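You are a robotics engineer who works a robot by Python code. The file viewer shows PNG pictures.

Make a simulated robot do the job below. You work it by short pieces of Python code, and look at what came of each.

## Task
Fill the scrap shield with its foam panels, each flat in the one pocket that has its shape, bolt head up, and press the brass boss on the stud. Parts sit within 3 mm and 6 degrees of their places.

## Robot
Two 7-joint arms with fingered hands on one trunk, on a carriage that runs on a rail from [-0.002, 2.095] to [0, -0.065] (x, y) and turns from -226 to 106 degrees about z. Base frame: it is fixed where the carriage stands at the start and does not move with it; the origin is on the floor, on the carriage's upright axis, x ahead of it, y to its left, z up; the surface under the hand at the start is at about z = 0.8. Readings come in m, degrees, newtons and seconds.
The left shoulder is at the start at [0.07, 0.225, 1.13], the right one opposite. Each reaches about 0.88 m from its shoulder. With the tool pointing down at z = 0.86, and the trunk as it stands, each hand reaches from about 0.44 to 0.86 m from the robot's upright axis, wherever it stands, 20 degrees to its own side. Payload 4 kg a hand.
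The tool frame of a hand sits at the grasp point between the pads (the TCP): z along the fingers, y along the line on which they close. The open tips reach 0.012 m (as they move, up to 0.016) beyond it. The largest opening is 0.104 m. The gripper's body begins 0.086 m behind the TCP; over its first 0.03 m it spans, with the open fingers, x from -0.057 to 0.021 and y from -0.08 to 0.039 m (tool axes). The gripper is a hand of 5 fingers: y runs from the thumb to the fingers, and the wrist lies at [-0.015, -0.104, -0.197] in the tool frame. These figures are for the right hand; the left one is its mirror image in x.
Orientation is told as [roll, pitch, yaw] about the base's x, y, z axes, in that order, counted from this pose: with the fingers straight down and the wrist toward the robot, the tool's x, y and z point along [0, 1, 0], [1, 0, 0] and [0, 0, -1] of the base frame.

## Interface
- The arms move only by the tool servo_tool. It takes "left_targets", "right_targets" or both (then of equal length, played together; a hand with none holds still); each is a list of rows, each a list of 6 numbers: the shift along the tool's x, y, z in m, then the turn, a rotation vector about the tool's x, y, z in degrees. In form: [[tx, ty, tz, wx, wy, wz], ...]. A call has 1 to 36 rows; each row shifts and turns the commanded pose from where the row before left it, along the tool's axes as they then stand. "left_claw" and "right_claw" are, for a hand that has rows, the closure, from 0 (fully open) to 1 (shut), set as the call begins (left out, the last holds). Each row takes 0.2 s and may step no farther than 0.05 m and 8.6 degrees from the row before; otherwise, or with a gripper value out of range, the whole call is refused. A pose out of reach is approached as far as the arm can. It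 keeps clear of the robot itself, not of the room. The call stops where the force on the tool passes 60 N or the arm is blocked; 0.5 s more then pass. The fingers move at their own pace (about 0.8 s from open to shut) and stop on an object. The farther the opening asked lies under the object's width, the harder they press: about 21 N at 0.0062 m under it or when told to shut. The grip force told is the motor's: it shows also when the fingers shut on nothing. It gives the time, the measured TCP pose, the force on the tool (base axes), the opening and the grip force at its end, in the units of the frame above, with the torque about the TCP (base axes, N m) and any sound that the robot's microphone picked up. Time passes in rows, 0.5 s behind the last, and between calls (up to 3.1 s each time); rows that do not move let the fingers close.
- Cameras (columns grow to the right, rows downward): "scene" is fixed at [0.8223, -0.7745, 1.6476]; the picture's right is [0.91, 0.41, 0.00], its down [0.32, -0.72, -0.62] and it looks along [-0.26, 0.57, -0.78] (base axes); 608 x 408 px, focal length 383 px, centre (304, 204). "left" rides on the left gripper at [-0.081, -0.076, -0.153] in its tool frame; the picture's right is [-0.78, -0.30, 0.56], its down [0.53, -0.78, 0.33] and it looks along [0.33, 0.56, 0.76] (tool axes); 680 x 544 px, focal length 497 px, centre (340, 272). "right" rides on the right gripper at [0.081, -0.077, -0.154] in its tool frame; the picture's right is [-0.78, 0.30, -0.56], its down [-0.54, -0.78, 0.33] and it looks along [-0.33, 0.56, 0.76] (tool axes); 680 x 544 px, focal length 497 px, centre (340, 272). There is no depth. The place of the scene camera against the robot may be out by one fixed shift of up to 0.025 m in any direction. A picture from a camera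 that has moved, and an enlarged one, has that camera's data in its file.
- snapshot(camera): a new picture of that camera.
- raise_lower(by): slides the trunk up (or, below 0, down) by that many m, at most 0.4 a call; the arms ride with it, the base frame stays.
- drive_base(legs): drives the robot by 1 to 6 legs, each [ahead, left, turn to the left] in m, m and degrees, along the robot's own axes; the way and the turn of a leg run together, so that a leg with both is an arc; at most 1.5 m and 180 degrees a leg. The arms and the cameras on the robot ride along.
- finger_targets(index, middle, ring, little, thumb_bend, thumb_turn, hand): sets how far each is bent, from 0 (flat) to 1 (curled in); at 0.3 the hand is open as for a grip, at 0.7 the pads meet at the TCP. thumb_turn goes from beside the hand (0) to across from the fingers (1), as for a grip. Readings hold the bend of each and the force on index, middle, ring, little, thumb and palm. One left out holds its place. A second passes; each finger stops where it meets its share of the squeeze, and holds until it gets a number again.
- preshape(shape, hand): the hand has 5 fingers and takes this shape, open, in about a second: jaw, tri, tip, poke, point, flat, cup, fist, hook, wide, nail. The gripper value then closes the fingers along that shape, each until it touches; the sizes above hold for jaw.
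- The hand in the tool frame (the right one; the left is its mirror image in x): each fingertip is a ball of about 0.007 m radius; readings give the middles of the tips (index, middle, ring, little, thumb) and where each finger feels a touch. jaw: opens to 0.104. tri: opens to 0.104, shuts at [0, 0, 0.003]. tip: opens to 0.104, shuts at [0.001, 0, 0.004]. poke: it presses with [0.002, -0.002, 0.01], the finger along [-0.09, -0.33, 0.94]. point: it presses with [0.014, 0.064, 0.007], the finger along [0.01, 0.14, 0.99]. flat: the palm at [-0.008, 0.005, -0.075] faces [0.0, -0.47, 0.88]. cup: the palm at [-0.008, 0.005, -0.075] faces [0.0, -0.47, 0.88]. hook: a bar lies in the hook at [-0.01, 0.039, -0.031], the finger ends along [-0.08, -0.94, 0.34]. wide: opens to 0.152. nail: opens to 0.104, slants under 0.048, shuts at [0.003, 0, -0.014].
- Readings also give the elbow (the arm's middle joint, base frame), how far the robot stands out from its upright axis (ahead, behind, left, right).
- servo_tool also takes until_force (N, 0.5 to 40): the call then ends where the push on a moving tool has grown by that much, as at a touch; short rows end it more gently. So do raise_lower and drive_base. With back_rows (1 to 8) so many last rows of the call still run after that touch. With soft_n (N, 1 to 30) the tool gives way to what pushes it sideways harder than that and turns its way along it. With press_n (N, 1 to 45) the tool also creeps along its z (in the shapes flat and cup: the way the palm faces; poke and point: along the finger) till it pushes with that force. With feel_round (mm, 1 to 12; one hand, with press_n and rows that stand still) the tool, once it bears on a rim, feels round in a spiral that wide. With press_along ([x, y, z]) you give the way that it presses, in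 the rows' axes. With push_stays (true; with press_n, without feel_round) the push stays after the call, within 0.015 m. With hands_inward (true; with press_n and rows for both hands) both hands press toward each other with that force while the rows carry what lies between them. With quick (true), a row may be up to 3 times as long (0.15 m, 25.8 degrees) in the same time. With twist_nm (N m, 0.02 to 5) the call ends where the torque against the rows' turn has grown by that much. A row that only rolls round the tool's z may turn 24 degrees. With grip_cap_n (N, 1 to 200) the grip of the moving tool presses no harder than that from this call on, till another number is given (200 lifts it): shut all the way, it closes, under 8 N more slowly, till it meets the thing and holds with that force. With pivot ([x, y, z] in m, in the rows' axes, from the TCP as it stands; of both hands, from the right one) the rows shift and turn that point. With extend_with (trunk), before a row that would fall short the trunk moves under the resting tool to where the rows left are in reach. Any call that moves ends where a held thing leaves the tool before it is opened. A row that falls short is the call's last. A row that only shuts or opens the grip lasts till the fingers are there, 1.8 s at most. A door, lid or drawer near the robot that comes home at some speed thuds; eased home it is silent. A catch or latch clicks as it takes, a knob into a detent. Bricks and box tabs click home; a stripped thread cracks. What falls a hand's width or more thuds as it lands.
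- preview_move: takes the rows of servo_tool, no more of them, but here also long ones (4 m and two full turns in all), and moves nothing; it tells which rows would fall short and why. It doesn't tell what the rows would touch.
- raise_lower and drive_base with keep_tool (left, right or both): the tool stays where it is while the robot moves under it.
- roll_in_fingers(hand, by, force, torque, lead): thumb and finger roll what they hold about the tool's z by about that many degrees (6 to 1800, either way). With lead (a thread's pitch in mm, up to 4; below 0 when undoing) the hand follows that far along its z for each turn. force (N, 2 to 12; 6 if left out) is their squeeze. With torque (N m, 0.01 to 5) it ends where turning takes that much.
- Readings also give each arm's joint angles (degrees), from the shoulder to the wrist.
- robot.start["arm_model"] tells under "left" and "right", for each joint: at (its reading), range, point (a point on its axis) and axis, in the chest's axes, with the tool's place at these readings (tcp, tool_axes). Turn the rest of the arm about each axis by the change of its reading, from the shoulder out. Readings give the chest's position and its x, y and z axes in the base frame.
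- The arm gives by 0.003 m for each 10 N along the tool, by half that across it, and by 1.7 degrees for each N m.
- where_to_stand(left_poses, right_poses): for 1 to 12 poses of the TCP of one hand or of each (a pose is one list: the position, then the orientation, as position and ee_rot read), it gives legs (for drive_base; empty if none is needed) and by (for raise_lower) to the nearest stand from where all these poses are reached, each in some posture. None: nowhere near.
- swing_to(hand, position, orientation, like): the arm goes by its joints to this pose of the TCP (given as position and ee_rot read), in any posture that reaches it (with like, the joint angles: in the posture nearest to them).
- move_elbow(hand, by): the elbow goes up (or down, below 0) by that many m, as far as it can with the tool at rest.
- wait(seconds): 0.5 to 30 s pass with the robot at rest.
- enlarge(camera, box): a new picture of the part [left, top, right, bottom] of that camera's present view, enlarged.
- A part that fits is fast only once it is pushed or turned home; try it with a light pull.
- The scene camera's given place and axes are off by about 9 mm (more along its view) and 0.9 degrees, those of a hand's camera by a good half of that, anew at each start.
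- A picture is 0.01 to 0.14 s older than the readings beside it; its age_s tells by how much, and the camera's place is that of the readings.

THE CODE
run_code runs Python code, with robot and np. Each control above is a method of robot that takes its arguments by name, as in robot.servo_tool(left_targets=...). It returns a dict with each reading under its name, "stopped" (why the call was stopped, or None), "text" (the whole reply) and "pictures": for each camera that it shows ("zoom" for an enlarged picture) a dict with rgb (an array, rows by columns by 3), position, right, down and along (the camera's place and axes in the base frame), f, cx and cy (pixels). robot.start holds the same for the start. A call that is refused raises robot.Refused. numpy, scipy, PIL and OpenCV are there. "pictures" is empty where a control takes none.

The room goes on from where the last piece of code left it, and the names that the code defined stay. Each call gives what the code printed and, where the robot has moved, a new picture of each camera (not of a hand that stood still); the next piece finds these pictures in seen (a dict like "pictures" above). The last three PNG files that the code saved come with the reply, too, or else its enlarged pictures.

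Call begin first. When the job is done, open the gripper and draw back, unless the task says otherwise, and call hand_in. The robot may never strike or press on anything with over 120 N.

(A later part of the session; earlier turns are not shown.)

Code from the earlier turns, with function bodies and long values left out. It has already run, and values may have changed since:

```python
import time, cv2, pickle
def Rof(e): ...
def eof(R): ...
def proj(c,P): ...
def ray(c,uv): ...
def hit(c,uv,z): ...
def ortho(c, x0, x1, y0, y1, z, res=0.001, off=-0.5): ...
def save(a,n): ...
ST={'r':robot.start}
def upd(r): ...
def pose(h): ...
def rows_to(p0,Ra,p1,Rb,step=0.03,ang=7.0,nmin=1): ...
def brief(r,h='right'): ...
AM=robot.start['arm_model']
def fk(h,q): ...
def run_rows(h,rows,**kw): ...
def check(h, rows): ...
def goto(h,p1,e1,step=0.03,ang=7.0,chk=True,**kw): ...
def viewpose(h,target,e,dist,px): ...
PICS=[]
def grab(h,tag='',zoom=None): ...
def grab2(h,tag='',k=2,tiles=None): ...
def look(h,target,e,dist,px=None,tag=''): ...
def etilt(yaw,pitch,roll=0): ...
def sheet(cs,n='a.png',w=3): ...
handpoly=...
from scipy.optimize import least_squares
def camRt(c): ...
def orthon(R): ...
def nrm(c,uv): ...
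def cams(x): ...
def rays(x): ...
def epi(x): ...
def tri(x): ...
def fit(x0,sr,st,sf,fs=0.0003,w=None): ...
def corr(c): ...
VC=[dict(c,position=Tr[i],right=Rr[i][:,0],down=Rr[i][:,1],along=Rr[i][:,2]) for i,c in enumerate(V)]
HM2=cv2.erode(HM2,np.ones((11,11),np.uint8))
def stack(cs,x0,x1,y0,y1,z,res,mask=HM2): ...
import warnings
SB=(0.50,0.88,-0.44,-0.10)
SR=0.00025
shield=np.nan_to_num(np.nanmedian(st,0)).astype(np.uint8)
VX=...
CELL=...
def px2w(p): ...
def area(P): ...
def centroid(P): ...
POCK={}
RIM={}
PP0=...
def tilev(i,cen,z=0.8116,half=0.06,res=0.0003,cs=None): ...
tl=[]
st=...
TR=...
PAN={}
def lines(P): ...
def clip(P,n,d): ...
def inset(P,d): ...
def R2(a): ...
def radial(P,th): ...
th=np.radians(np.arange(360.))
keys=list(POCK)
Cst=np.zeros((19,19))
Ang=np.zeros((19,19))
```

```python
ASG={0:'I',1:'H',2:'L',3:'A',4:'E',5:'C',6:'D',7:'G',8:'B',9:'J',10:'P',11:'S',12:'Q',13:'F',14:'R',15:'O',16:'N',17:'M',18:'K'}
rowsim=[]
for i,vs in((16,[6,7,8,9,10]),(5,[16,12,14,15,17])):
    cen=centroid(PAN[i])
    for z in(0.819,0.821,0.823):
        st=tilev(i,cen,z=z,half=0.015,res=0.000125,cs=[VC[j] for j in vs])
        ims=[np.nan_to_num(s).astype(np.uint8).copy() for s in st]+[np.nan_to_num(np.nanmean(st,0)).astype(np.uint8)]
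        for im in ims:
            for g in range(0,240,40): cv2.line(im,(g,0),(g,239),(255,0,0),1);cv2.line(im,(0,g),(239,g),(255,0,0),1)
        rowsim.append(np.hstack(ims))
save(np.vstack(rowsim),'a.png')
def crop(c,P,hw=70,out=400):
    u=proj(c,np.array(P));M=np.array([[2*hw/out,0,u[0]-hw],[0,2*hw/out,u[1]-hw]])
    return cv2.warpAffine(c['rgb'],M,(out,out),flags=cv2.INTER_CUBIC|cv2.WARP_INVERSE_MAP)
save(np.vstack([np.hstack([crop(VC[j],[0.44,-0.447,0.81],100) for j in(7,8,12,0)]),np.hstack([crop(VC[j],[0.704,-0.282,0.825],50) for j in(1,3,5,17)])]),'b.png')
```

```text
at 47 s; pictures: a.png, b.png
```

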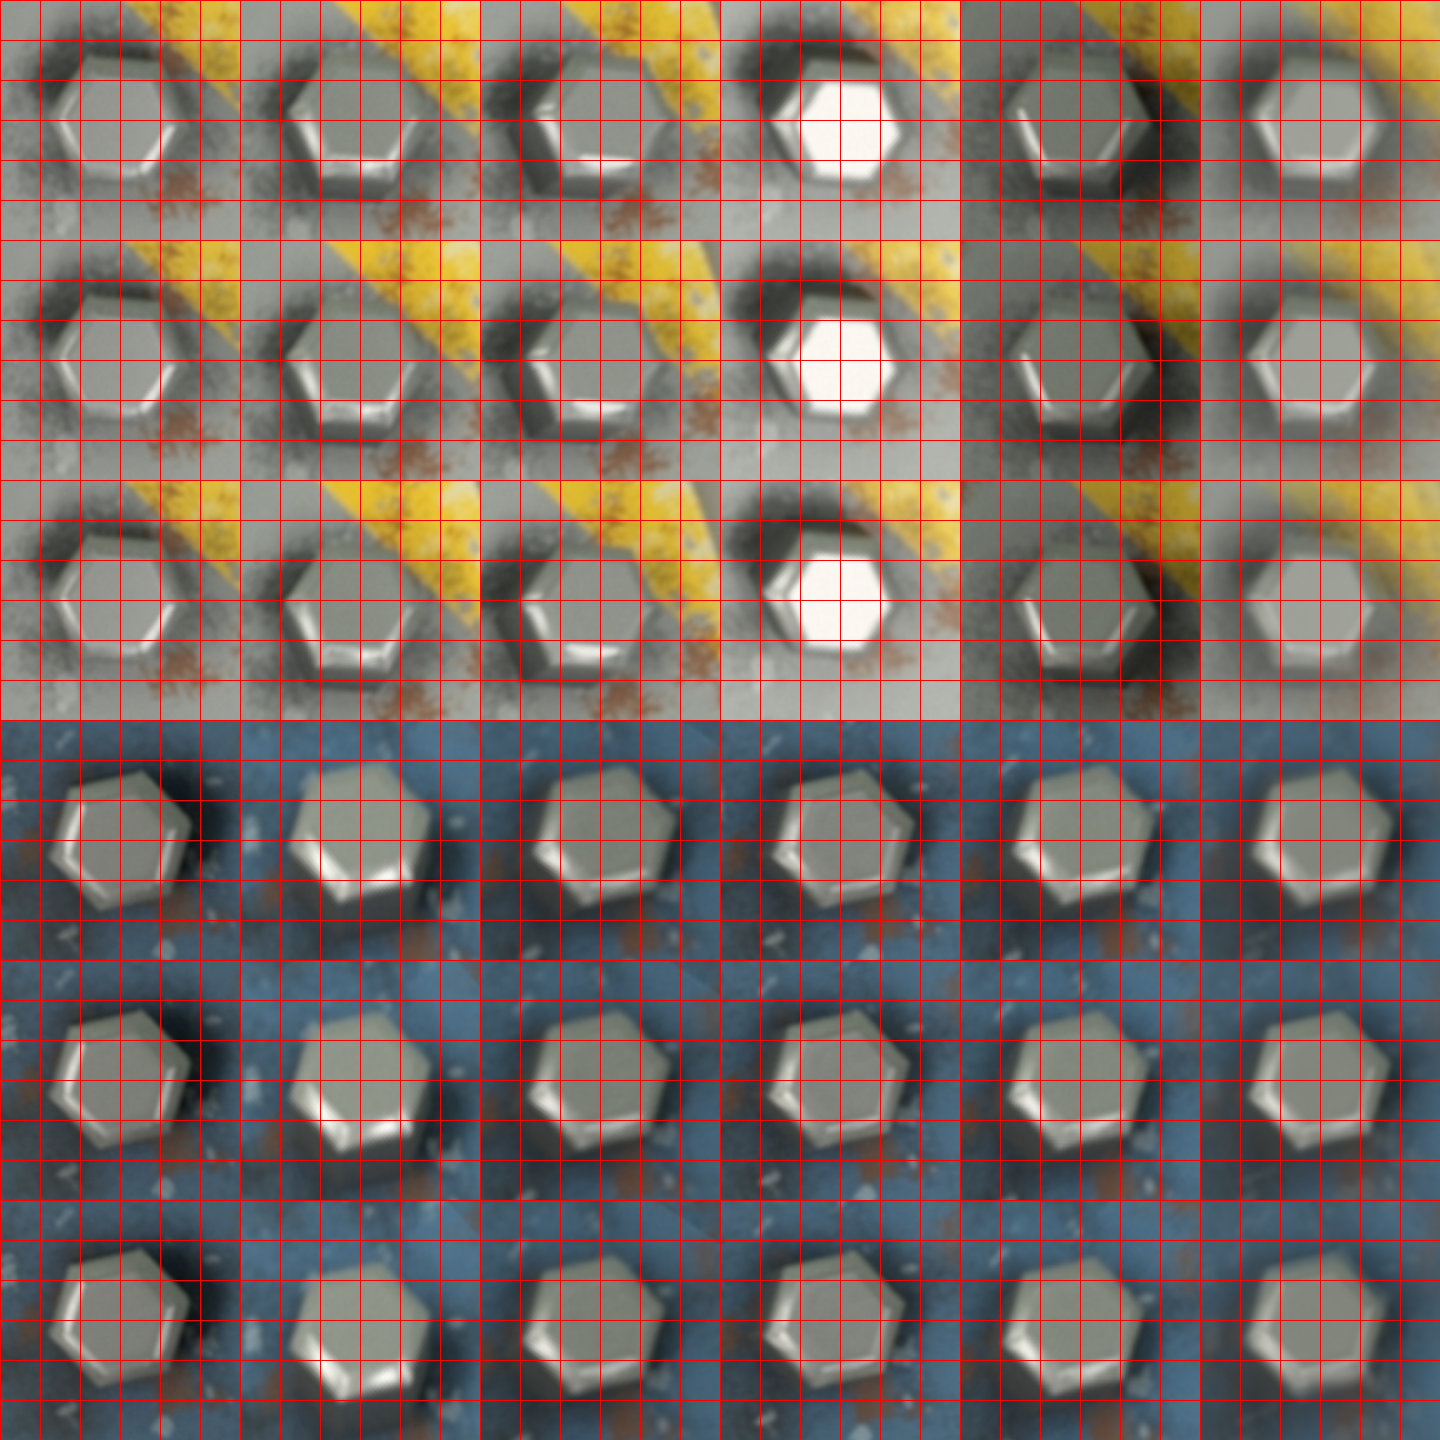

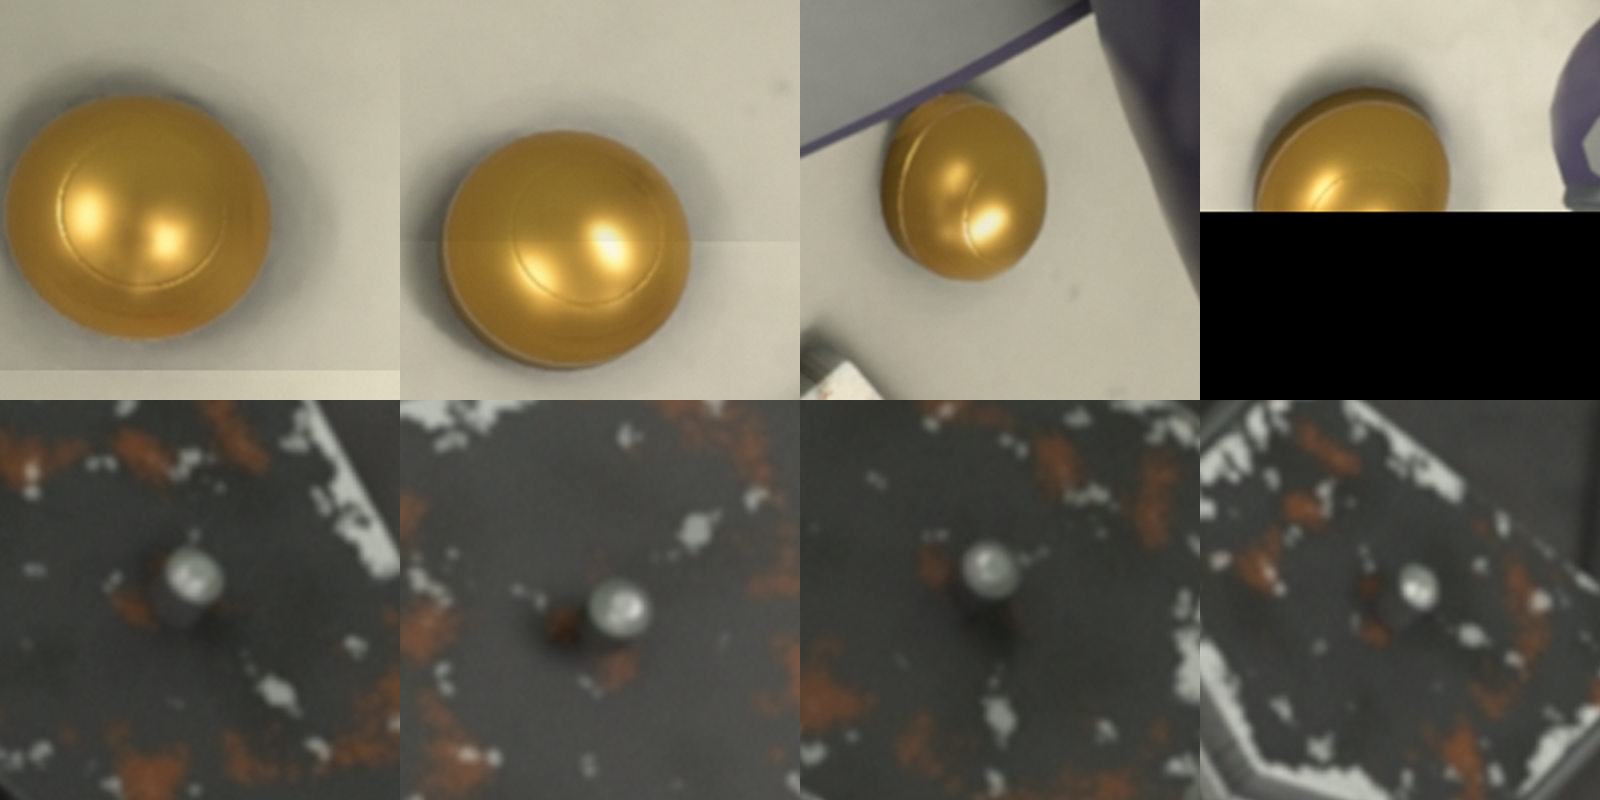

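```python
def rodr(a,t):
    K=np.array([[0,-a[2],a[1]],[a[2],0,-a[0]],[-a[1],a[0],0]]);return np.eye(3)+np.sin(t)*K+(1-np.cos(t))*K@K
_A={h:np.array(AM[h]['axis'])/np.linalg.norm(AM[h]['axis'],axis=1,keepdims=True) for h in AM};_P={h:np.array(AM[h]['point']) for h in AM}
def fk(h,q):
    m=AM[h];R=np.eye(3);t=np.zeros(3);pts=np.zeros((7,3));axs=np.zeros((7,3))
    for i in range(7):
        a=_A[h][i];p=_P[h][i];pts[i]=R@p+t;axs[i]=R@a
        Ri=rodr(a,np.radians(q[i]-m['at'][i]));t=t+R@(p-Ri@p);R=R@Ri
    return R@np.array(m['tcp'])+t,R@np.array(m['tool_axes']).T,pts,axs
q=np.array(AM['right']['at'])
for q4 in(2,10,20,30,45,60,90,120,144):
    qq=q.copy();qq[3]=q4;p,R,pts,_=fk('right',qq);print(q4,np.linalg.norm(pts[5]-pts[1]),R.T@(pts[5]-p))
print(ST['r']['chest position'],ST['r']['right_joint angles'])
r=robot.where_to_stand(right_poses=[[0.858,-0.50,0.82,0,0,-20],[0.749,-0.16,0.83,0,0,29]]);print(r['text'])
r=robot.where_to_stand(right_poses=[[0.81,-0.33,0.83,0,0,-20],[0.80,-0.383,0.83,0,0,-20]]);print(r['text'])
r=robot.where_to_stand(right_poses=[[0.375,0.18,0.82,0,0,30]]);print(r['text'])
```

```text
2 0.6606228766622716 [-0.01506658 -0.10447287 -0.19727172]
10 0.6610031684422327 [-0.01506658 -0.10447287 -0.19727172]
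20 0.6569553484237272 [-0.01506658 -0.10447287 -0.19727172]
30 0.6479123899650623 [-0.01506658 -0.10447287 -0.19727172]
45 0.6251433614081542 [-0.01506658 -0.10447287 -0.19727172]
60 0.5916902430446623 [-0.01506658 -0.10447287 -0.19727172]
90 0.49520480228373004 [-0.01506658 -0.10447287 -0.19727172]
120 0.3650774343996701 [-0.01506658 -0.10447287 -0.19727172]
144 0.24276172752507955 [-0.01506658 -0.10447287 -0.19727172]
[0.001, 0.0006, 1.1328] [117.9, 15.7, -96.7, 109.1, 95.3, -100.4, 129.6]
legs: None
by: None
legs: [[0.0001, -0.0658, 0.0], [0.0, 0.0, 30.0]]
by: -0.1
legs: []
by: 0.0
at 47 s; pictures: scene
```

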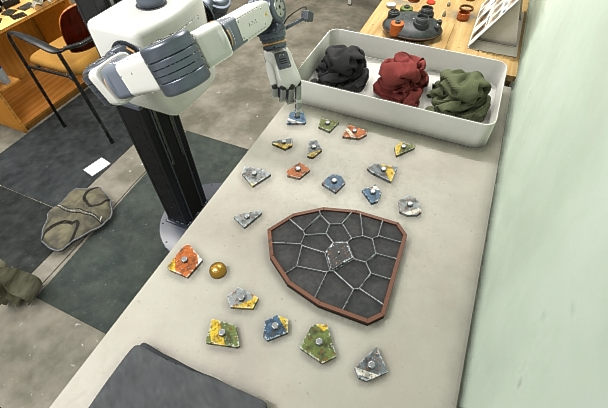

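```python
n0=len(PICS)
for tg,e,d in (([0.40,0.17,0.81],[0,25,35],0.40),([0.52,0.19,0.81],[0,25,35],0.40),([0.50,0.22,0.85],[0,5,55],0.42),([0.70,0.19,0.81],[0,15,35],0.40)):
    try:
        c=look('right',tg,e,d,tag='lp');brief(ST['r'])
    except RuntimeError as ex: print(e,ex)
sheet(PICS[n0:],w=2)
r=robot.enlarge(camera='scene',box=[280,10,520,170]);save(r['pictures']['zoom']['rgb'],'b.png');ZS=r['pictures']['zoom']
```

```text
t 50.6 stop None right [0.4105, 0.1088, 1.0371] [0.4, 24.6, 35.0] F [0.3, -0.2, -0.6] open 0.0982 grip 0.0
t 52.5 stop None right [0.5302, 0.1287, 1.0379] [0.0, 25.1, 35.0] F [0.8, 0.9, -0.6] open 0.0982 grip 0.0
t 54.4 stop None right [0.4816, 0.0957, 1.0704] [-0.3, 5.2, 55.3] F [-0.4, 0.2, 0.1] open 0.0982 grip 0.1
t 56.9 stop None right [0.6797, 0.1061, 1.0277] [0.4, 15.1, 35.1] F [-0.9, 0.0, 0.1] open 0.0982 grip 0.0
at 57 s; pictures: scene, right, a.png, b.png
```

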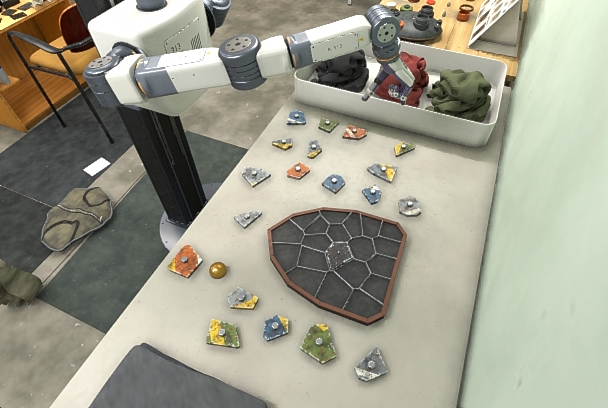

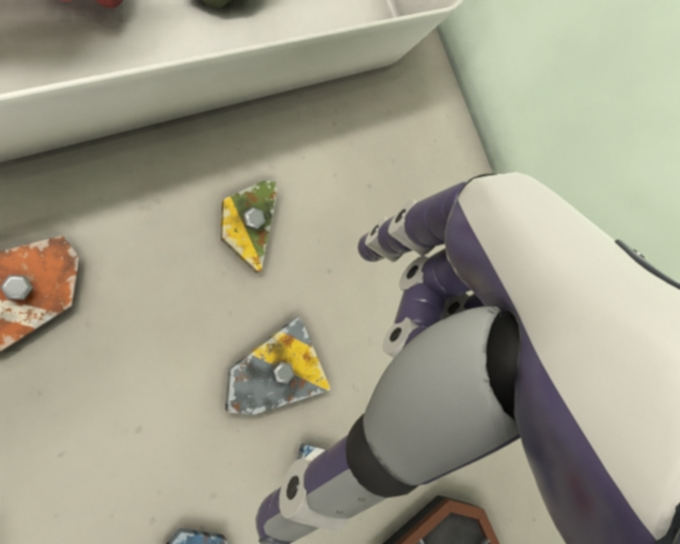

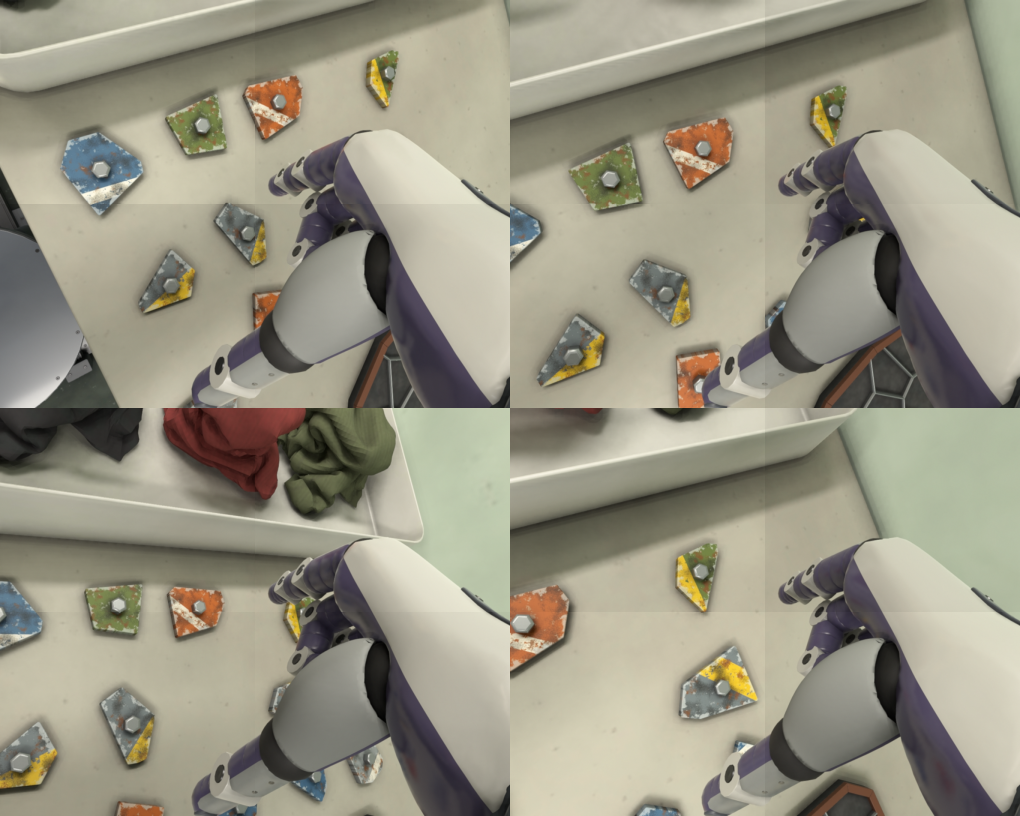

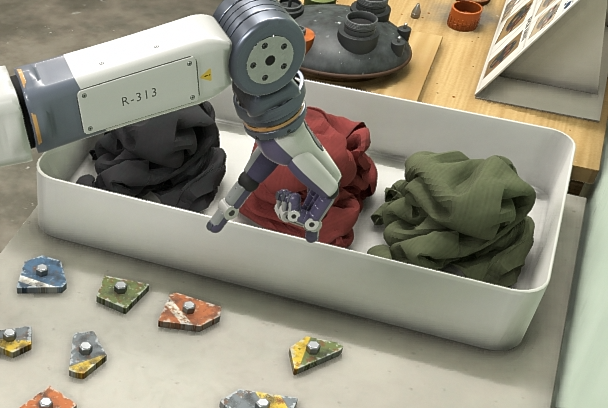

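```python
for c in PICS[n0:]: VC.append(corr(c))
c=VC[-1]
print('base',hit(c,np.array([[0,162],[390,65]])*2.,0.8007))
for z in(0.88,0.89,0.9,0.91): print(z,hit(c,np.array([[0,97],[440,12]])*2.,z)[:,:2].round(3).tolist(),hit(ZS,np.array([[70,190],[510,291.]]),z)[:,:2].round(3).tolist())
# retrace 9
i=9;st=tilev(i,PP0[i],cs=[VC[18]]);o9=np.nan_to_num(st[0]).astype(np.uint8)
st=tilev(1,PP0[1],cs=[VC[21]]);o1=np.nan_to_num(st[0]).astype(np.uint8)
save(np.hstack([o9,o1]),'a.png')
```

```text
base [[0.60154382 0.28654891 0.8007    ]
 [0.96178877 0.28640227 0.8007    ]]
0.88 [[0.616, 0.295], [0.968, 0.295]] [[0.371, 0.255], [0.939, 0.285]]
0.89 [[0.615, 0.291], [0.957, 0.29]] [[0.377, 0.241], [0.938, 0.271]]
0.9 [[0.615, 0.287], [0.946, 0.286]] [[0.383, 0.228], [0.936, 0.257]]
0.91 [[0.614, 0.282], [0.934, 0.282]] [[0.389, 0.214], [0.935, 0.243]]
at 57 s; pictures: a.png
```

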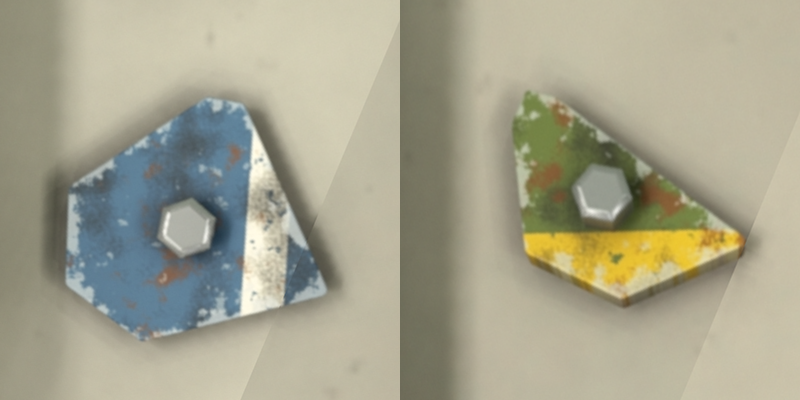

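```python
t=np.array([(68,187),(205,97),(245,102),(328,292),(143,342),(65,285)],float);P=np.stack([PP0[9][0]+0.06-t[:,1]*0.0003,PP0[9][1]+0.06-t[:,0]*0.0003],1);PAN[9]=P if area(P)>0 else P[::-1]
ZT=0.8116
def samp(c,P3):
    uv=(proj(c,P3)-0.5).astype(np.float32)
    return cv2.remap(c['rgb'].astype(np.float32),uv[...,0],uv[...,1],cv2.INTER_CUBIC)
def vis(c,P3,mask=HM2):
    uv=np.round(proj(c,P3)).astype(int);okk=(uv[:,0]>=0)&(uv[:,0]<mask.shape[1])&(uv[:,1]>=0)&(uv[:,1]<mask.shape[0])
    return okk.all() and (mask[uv[:,1],uv[:,0]]>0).all()
def z3(P,z): return np.concatenate([P,np.full(P.shape[:-1]+(1,),z)],-1)
# panel frame: pocket coordinates relative to pocket centroid; pose=(x,y,theta): world = R(theta)@p + (x,y)
PC={k:centroid(POCK[k]) for k in POCK}
def model(k,drib=0.0028,drim=0.0028): return inset(POCK[k]-PC[k],np.where(RIM[k],drim,drib))
POSE={};VIEWS={}
for i,k in ASG.items():
    m=model(k);ra=radial(PAN[i],th);rb=radial(m,th);s=np.argmin([np.mean((np.roll(ra,s)-rb)**2) for s in range(360)])
    a=-((s+180)%360-180);POSE[i]=np.array([*(centroid(PAN[i])-R2(a)@centroid(m)),a])
    cen=POSE[i][:2]
    g=[(np.degrees(np.arctan2(np.linalg.norm(c['position'][:2]-cen),c['position'][2]-0.81)),j) for j,c in enumerate(VC) if vis(c,z3(cen+(PAN[i]-cen)*1.1,ZT))]
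    VIEWS[i]=[j for t,j in sorted(g)]
def edge_meas(c,a,b,z,rng=0.002):
    e=b-a;L=np.linalg.norm(e);e/=L;n=np.array([e[1],-e[0]])
    if L<0.008: return []
    out=[];ds=np.arange(-rng,rng+1e-9,0.0001)
    nseg=max(1,int(L/0.02))
    for s in range(nseg):
        ts=np.linspace(0.002+(L-0.004)*s/nseg,0.002+(L-0.004)*(s+1)/nseg,40)
        G=a+ts[:,None,None]*e+ds[None,:,None]*n
        im=samp(c,z3(G,z));g=np.linalg.norm(im[:,4:]-im[:,:-4],axis=2).mean(0);j=np.argmax(g)
        out.append((a+ts.mean()*e+ds[j+2]*n,g[j]))
    return out
EM={}
for i,k in ASG.items():
    for it in range(3):
        x,y,a=POSE[i];m=model(k);W=m@R2(a).T+[x,y];ms=[]
        for j in VIEWS[i][:3]:
            c=VC[j]
            for e in range(len(W)):
                A_,B_=W[e],W[(e+1)%len(W)];n=np.array([(B_-A_)[1],-(B_-A_)[0]]);n/=np.linalg.norm(n)
                v=c['position'][:2]-(A_+B_)/2;f=(v@n)/(c['position'][2]-ZT)*0.0109
                if f<0.0003 or f>0.003:
                    for p_,g in edge_meas(c,A_,B_,ZT,0.0018 if it==0 else 0.0013): ms.append((p_,f,e,j))
        N,D=lines(POCK[k]-PC[k]);pts=np.array([q[0] for q in ms])
        loc=(pts-[x,y])@R2(a);ei=np.argmax(loc@N.T-D,1);isr=np.array(RIM[k])[ei]
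        def rs(v):
            loc=(pts-v[:2])@R2(v[2]);return (((loc*N[ei]).sum(1)-D[ei])+0.0028)*1000
        s=least_squares(rs,POSE[i],loss='soft_l1',f_scale=0.3,x_scale=[1e-3,1e-3,1]);POSE[i]=s.x
    EM[i]=(s.fun,isr,np.array([q[1] for q in ms]))
    print(i,k,POSE[i].round(4),VIEWS[i][:3],len(ms),'rib',np.round(np.median(s.fun[~isr]),2),'rim',np.round(np.median(s.fun[isr]),2),'sd',s.fun.std().round(2))
def overlay(i,c,pose_,m,z=ZT,half=0.06,res=0.0003):
    cen=pose_[:2];n=int(round(2*half/res));o=ortho(c,cen[0]-half,cen[0]+half,cen[1]-half,cen[1]+half,z,res)[:n,:n].copy()
    W=m@R2(pose_[2]).T;pp=np.stack([half-W[:,1],half-W[:,0]],1)/res
    cv2.polylines(o,[np.round(pp*16).astype(np.int32)],True,(255,0,255),1,cv2.LINE_AA,4);cv2.putText(o,str(i),(5,30),0,1,(255,0,0),2);return o
tl=[overlay(i,VC[VIEWS[i][0]],POSE[i],model(ASG[i])) for i in range(19)];tl.append(tl[0]*0)
save(np.vstack([np.hstack(tl[i:i+4]) for i in range(0,12,4)]),'a.png');save(np.vstack([np.hstack(tl[i:i+4]) for i in range(12,20,4)]),'b.png')
```

```text
0 I [ 8.282000e-01 -4.160000e-02  1.691578e+02] [16] 9 rib -0.11 rim nan sd 0.09
1 H [   0.7495    0.1859 -141.9146] [21, 15, 14] 25 rib -0.04 rim -0.05 sd 0.46
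2 L [0.7202 0.0622 0.4049] [16, 15, 21] 23 rib 0.57 rim 0.59 sd 0.36
3 A [ 7.1760e-01 -3.7700e-02 -4.4234e+01] [16, 15, 17] 15 rib 0.41 rim 0.36 sd 0.36
4 E [ 0.5789  0.1998 11.0681] [19, 14, 20] 20 rib 0.4 rim 0.26 sd 0.59
5 C [ 5.986000e-01 -4.260000e-02 -1.102999e+02] [16, 15, 14] 22 rib -0.15 rim 0.15 sd 0.33
6 D [ 0.4807  0.2028 94.2588] [19, 18, 20] 22 rib -0.09 rim 0.21 sd 0.65
7 G [4.840000e-01 7.060000e-02 1.745262e+02] [14, 20, 19] 23 rib 0.0 rim 0.25 sd 0.59
8 B [ 4.78300e-01 -4.02000e-02  6.64952e+01] [17, 12, 14] 16 rib 0.01 rim 0.49 sd 0.23
9 J [ 0.3665  0.1936 46.8275] [18] 10 rib 0.04 rim nan sd 0.15
10 P [  0.3827   0.0556 -36.197 ] [13, 17, 18] 16 rib 0.11 rim nan sd 0.23
11 S [ 3.634000e-01 -1.099000e-01 -1.333974e+02] [12] 6 rib 0.07 rim nan sd 0.15
12 Q [ 0.4245 -0.2633 -0.6058] [11] 6 rib 0.04 rim nan sd 0.13
13 F [  0.8616  -0.5054 -49.977 ] [4, 2, 10] 27 rib 0.29 rim 0.95 sd 0.37
14 R [  0.7409  -0.5044 107.9425] [9, 10, 2] 22 rib -0.13 rim -0.31 sd 0.58
15 O [  0.6364  -0.5122 -93.2554] [6, 9, 10] 15 rib -0.09 rim nan sd 0.13
16 N [  0.5319  -0.4826 171.5127] [6, 10, 7] 17 rib -0.19 rim nan sd 0.24
17 M [ 0.5342 -0.5736  5.4583] [6, 10, 7] 19 rib 0.01 rim nan sd 0.14
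18 K [ 0.3461 -0.4486 -1.7037] [7, 8] 18 rib 0.16 rim 1.12 sd 0.47
at 57 s; pictures: a.png, b.png
```

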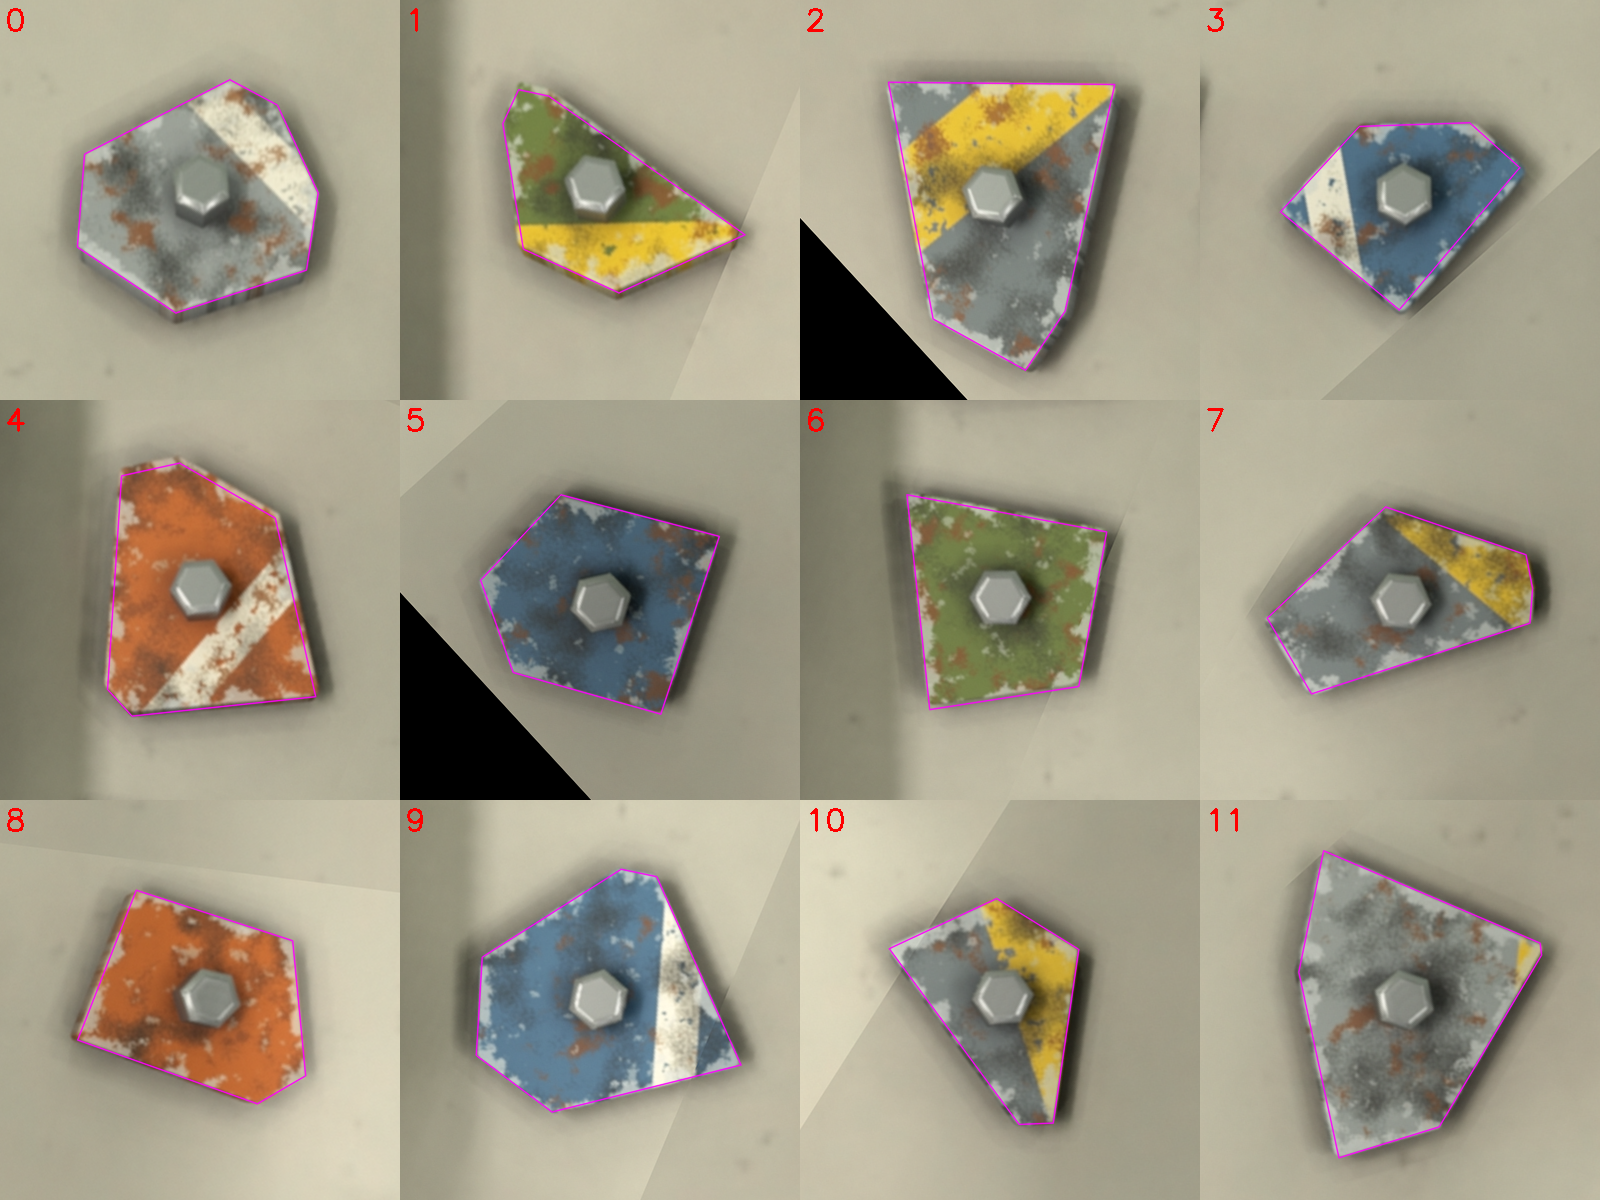

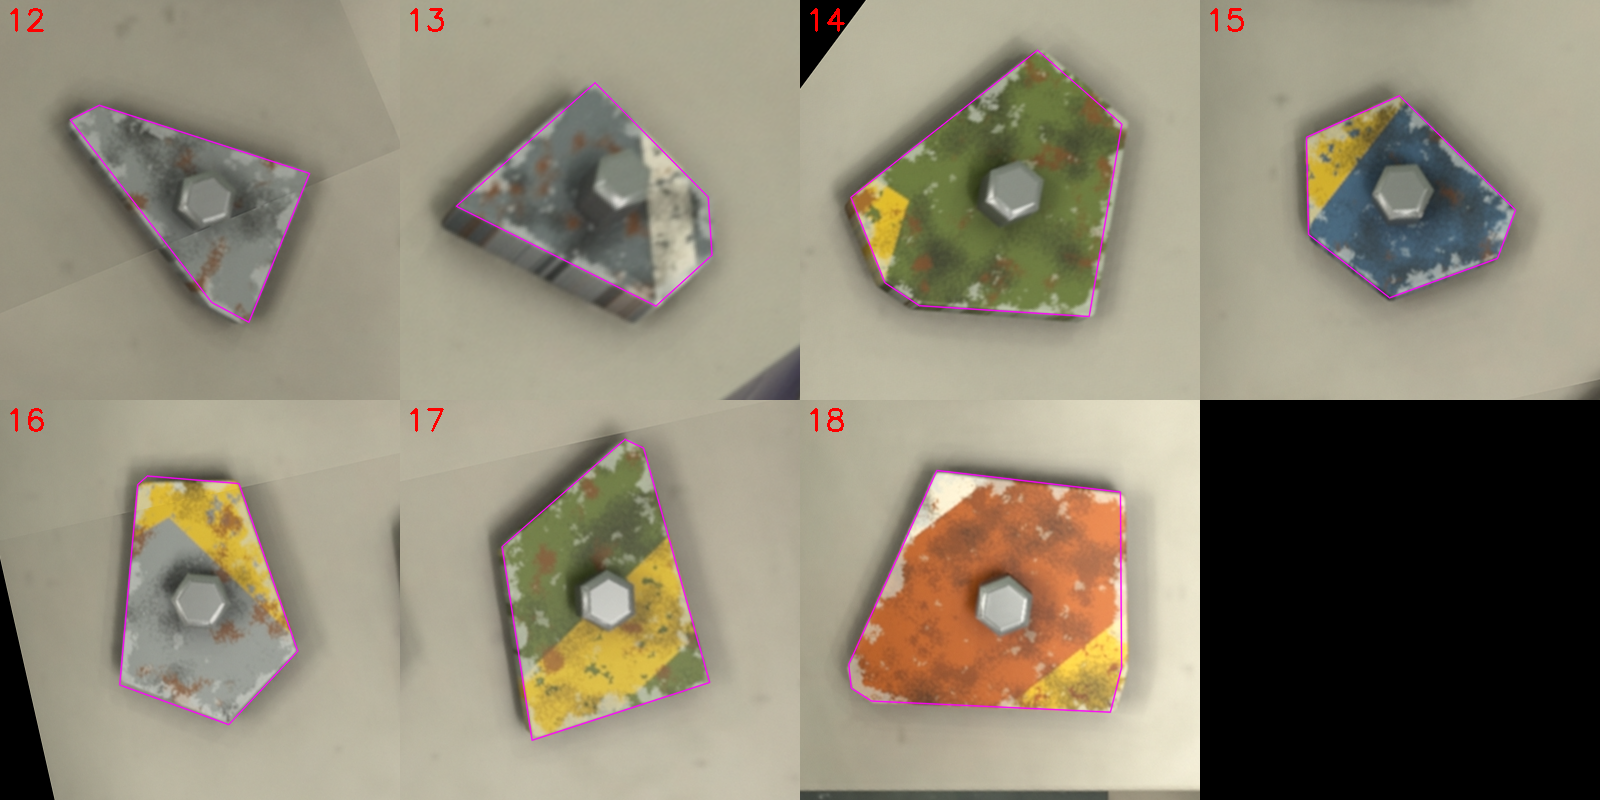

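```python
def model(k,drib=0.0028,drim=0.0014): return inset(POCK[k]-PC[k],np.where(RIM[k],drim,drib))
def fit_edges(k,pose0,cs,z=ZT,its=3,verbose=False):
    pose_=np.array(pose0,float);N,D=lines(POCK[k]-PC[k]);ins=np.where(RIM[k],0.0014,0.0028)
    for it in range(its):
        x,y,a=pose_;m=model(k);W=m@R2(a).T+[x,y];ms=[]
        for c in cs:
            for e in range(len(W)):
                A_,B_=W[e],W[(e+1)%len(W)];n=np.array([(B_-A_)[1],-(B_-A_)[0]]);n/=np.linalg.norm(n)
                v=c['position'][:2]-(A_+B_)/2;f=(v@n)/(c['position'][2]-z)*0.0109
                if f<0.0003 or f>0.003:
                    for p_,g in edge_meas(c,A_,B_,z,0.0018 if it==0 else 0.0012): ms.append(p_)
                else:
                    for p_,g in edge_meas(c,A_,B_,z-0.0109,0.0018 if it==0 else 0.0012)[:0]: ms.append(p_)
        pts=np.array(ms);loc=(pts-[x,y])@R2(a);ei=np.argmax(loc@N.T-D+ins,1);isr=np.array(RIM[k])[ei]
        def rs(v):
            loc=(pts-v[:2])@R2(v[2]);return (((loc*N[ei]).sum(1)-D[ei])+ins[ei])*1000*np.where(isr,0.6,1)
        s=least_squares(rs,pose_,loss='soft_l1',f_scale=0.3,x_scale=[1e-3,1e-3,1]);pose_=s.x
    return pose_,s.fun,isr
def hexfit(c,cen,z=0.8200):
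    # outline of the hex at the chamfer's foot
    best=None;half=0.014;res=0.0001
    o=ortho(c,cen[0]-half,cen[0]+half,cen[1]-half,cen[1]+half,z,res).astype(np.float32)
    gx=-cv2.Sobel(o,cv2.CV_32F,0,1,ksize=5);gy=-cv2.Sobel(o,cv2.CV_32F,1,0,ksize=5)
    def score(dx,dy,a,r=0.0078):
        an=np.radians(a+60*np.arange(6));n=np.stack([np.cos(an),np.sin(an)],1);e=np.stack([-n[:,1],n[:,0]],1)
        G=np.array([dx,dy])+r*n[:,None]+np.linspace(-0.004,0.004,12)[None,:,None]*e[:,None]
        u=((half-G[...,1])/res).astype(np.float32);v=((half-G[...,0])/res).astype(np.float32)
        a_=cv2.remap(gx,u,v,cv2.INTER_LINEAR);b_=cv2.remap(gy,u,v,cv2.INTER_LINEAR)
        gn=np.linalg.norm(a_*n[:,0,None,None]+b_*n[:,1,None,None],axis=2);gt=np.linalg.norm(a_*e[:,0,None,None]+b_*e[:,1,None,None],axis=2)
        return np.sqrt(np.maximum((gn-gt).mean(1),1)).sum()
    cand=max((score(dx,dy,a),dx,dy,a) for dx in np.arange(-0.0016,0.0017,0.0004) for dy in np.arange(-0.0016,0.0017,0.0004) for a in range(0,60,4))
    from scipy.optimize import minimize
    s=minimize(lambda v:-score(v[0]*1e-3,v[1]*1e-3,v[2]*5),[cand[1]*1e3,cand[2]*1e3,cand[3]/5],method='Nelder-Mead',options=dict(initial_simplex=np.array([cand[1]*1e3,cand[2]*1e3,cand[3]/5])+np.vstack([np.zeros(3),np.eye(3)*0.3])))
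    return cen+s.x[:2]*1e-3,(s.x[2]*5)%60
BOLT={};tl=[]
for i,k in ASG.items():
    POSE[i],f,isr=fit_edges(k,POSE[i],[VC[j] for j in VIEWS[i][:3]])
    c=VC[VIEWS[i][0]];p1,_,_=fit_edges(k,POSE[i],[c],its=1)
    b,ha=hexfit(c,POSE[i][:2])
    BOLT[i]=((b-p1[:2])@R2(p1[2]),(ha-p1[2])%60)
    print(i,k,POSE[i].round(4).tolist(),'d1',((p1-POSE[i])*[1e3,1e3,1]).round(2),'rib',np.round(np.median(f[~isr]),2),'rim',np.round(np.median(f[isr])/0.6,2),'sd',f.std().round(2),'bolt',(BOLT[i][0]*1e3).round(1),round(BOLT[i][1],1),'cen',(centroid(model(k))*1e3).round(1))
    o=overlay(i,c,p1,model(k));
    hx=np.stack([np.cos(np.radians(ha+30+60*np.arange(6))),np.sin(np.radians(ha+30+60*np.arange(6)))],1)*0.009+b
    W=hit(c,proj(c,z3(hx,0.82)),ZT)[:,:2]-p1[:2];pp=np.stack([0.06-W[:,1],0.06-W[:,0]],1)/0.0003
    cv2.polylines(o,[np.round(pp*16).astype(np.int32)],True,(0,255,0),1,cv2.LINE_AA,4);tl.append(o)
tl.append(tl[0]*0)
save(np.vstack([np.hstack(tl[i:i+4]) for i in range(0,12,4)]),'a.png');save(np.vstack([np.hstack(tl[i:i+4]) for i in range(12,20,4)]),'b.png')
```

```text
0 I [0.8282, -0.0416, 168.9371] d1 [-0.01 -0.03  0.02] rib -0.12 rim nan sd 0.09 bolt [-0.8 -0.2] 46.3 cen [-0.  0.]
1 H [0.7492, 0.1864, -142.4022] d1 [ 0.5  -0.02  0.13] rib -0.27 rim -0.45 sd 0.27 bolt [-1.4  0.5] 12.0 cen [-0.4  0.4]
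2 L [0.7204, 0.0631, 0.3638] d1 [-0.07 -0.04  0.06] rib 0.0 rim 0.09 sd 0.19 bolt [ 0.2 -0.4] 49.9 cen [-0.4 -0.7]
3 A [0.7162, -0.0387, -45.4276] d1 [ 0.3  -0.47 -2.9 ] rib 0.05 rim 0.1 sd 0.19 bolt [0.6 1.2] 21.0 cen [0.6 0.7]
4 E [0.5778, 0.2, 10.8912] d1 [1.79 0.46 0.14] rib 0.19 rim 0.39 sd 0.47 bolt [ 1.1 -1.1] 53.7 cen [ 0.6 -0.7]
5 C [0.5989, -0.0418, -110.2217] d1 [ 0.06 -0.18  0.01] rib -0.2 rim -0.36 sd 0.12 bolt [0.6 0.1] 3.5 cen [0.5 0. ]
6 D [0.4807, 0.2018, 94.3258] d1 [ 0.81  0.53 -0.32] rib -0.91 rim -0.2 sd 0.53 bolt [ 0.4 -0.1] 26.1 cen [0.6 0.1]
7 G [0.4835, 0.0715, 175.4379] d1 [ 0.05 -0.08 -0.15] rib -0.07 rim -0.24 sd 0.37 bolt [-0.3  0.5] 58.6 cen [-0.2  0.4]
8 B [0.4782, -0.0404, 66.472] d1 [ 0.08  0.21 -0.01] rib -0.06 rim -0.72 sd 0.19 bolt [-0.2 -0.5] 40.9 cen [ 0.6 -0. ]
9 J [0.3665, 0.1936, 46.848] d1 [-0.02  0.02  0.04] rib 0.08 rim nan sd 0.16 bolt [ 0.2 -0. ] 31.7 cen [0.2 0.1]
10 P [0.3828, 0.0556, -36.2091] d1 [-0.15 -0.02 -0.36] rib 0.15 rim nan sd 0.21 bolt [0.3 0.4] 41.5 cen [0.3 0. ]
11 S [0.3634, -0.1098, -133.4366] d1 [-0.01  0.02  0.07] rib 0.08 rim nan sd 0.19 bolt [-0.  -0.1] 54.2 cen [-0.5 -0.6]
12 Q [0.4245, -0.2633, -0.5928] d1 [-0.07  0.02 -0.04] rib 0.05 rim nan sd 0.1 bolt [-0.5 -0.2] 18.4 cen [-0.6  0.4]
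13 F [0.8612, -0.5059, -49.894] d1 [ 0.03 -0.04  0.03] rib 0.05 rim 0.17 sd 0.16 bolt [1.2 0.8] 8.6 cen [0.1 0.6]
14 R [0.7409, -0.5044, 107.7304] d1 [ 0.18 -0.01  0.27] rib -0.1 rim 0.02 sd 0.25 bolt [-1.5 -0.2] 32.5 cen [-0.9  0.1]
15 O [0.6364, -0.5122, -93.3905] d1 [-0.   -0.03 -0.08] rib -0.07 rim nan sd 0.12 bolt [0.2 0.6] 37.2 cen [-0.1 -0. ]
16 N [0.5319, -0.4825, 171.5178] d1 [ 0.4   0.08 -0.05] rib -0.2 rim nan sd 0.23 bolt [0.  0.2] 2.6 cen [0.1 0.1]
17 M [0.5342, -0.5735, 5.4466] d1 [ 0.15  0.01 -0.06] rib 0.01 rim nan sd 0.15 bolt [ 0.2 -0.4] 27.4 cen [0. 0.]
18 K [0.3461, -0.4485, -1.3338] d1 [-0.07 -0.09  0.04] rib 0.07 rim 0.21 sd 0.12 bolt [-0.3 -0.9] 23.0 cen [ 0.  -0.7]
at 57 s; pictures: a.png, b.png
```

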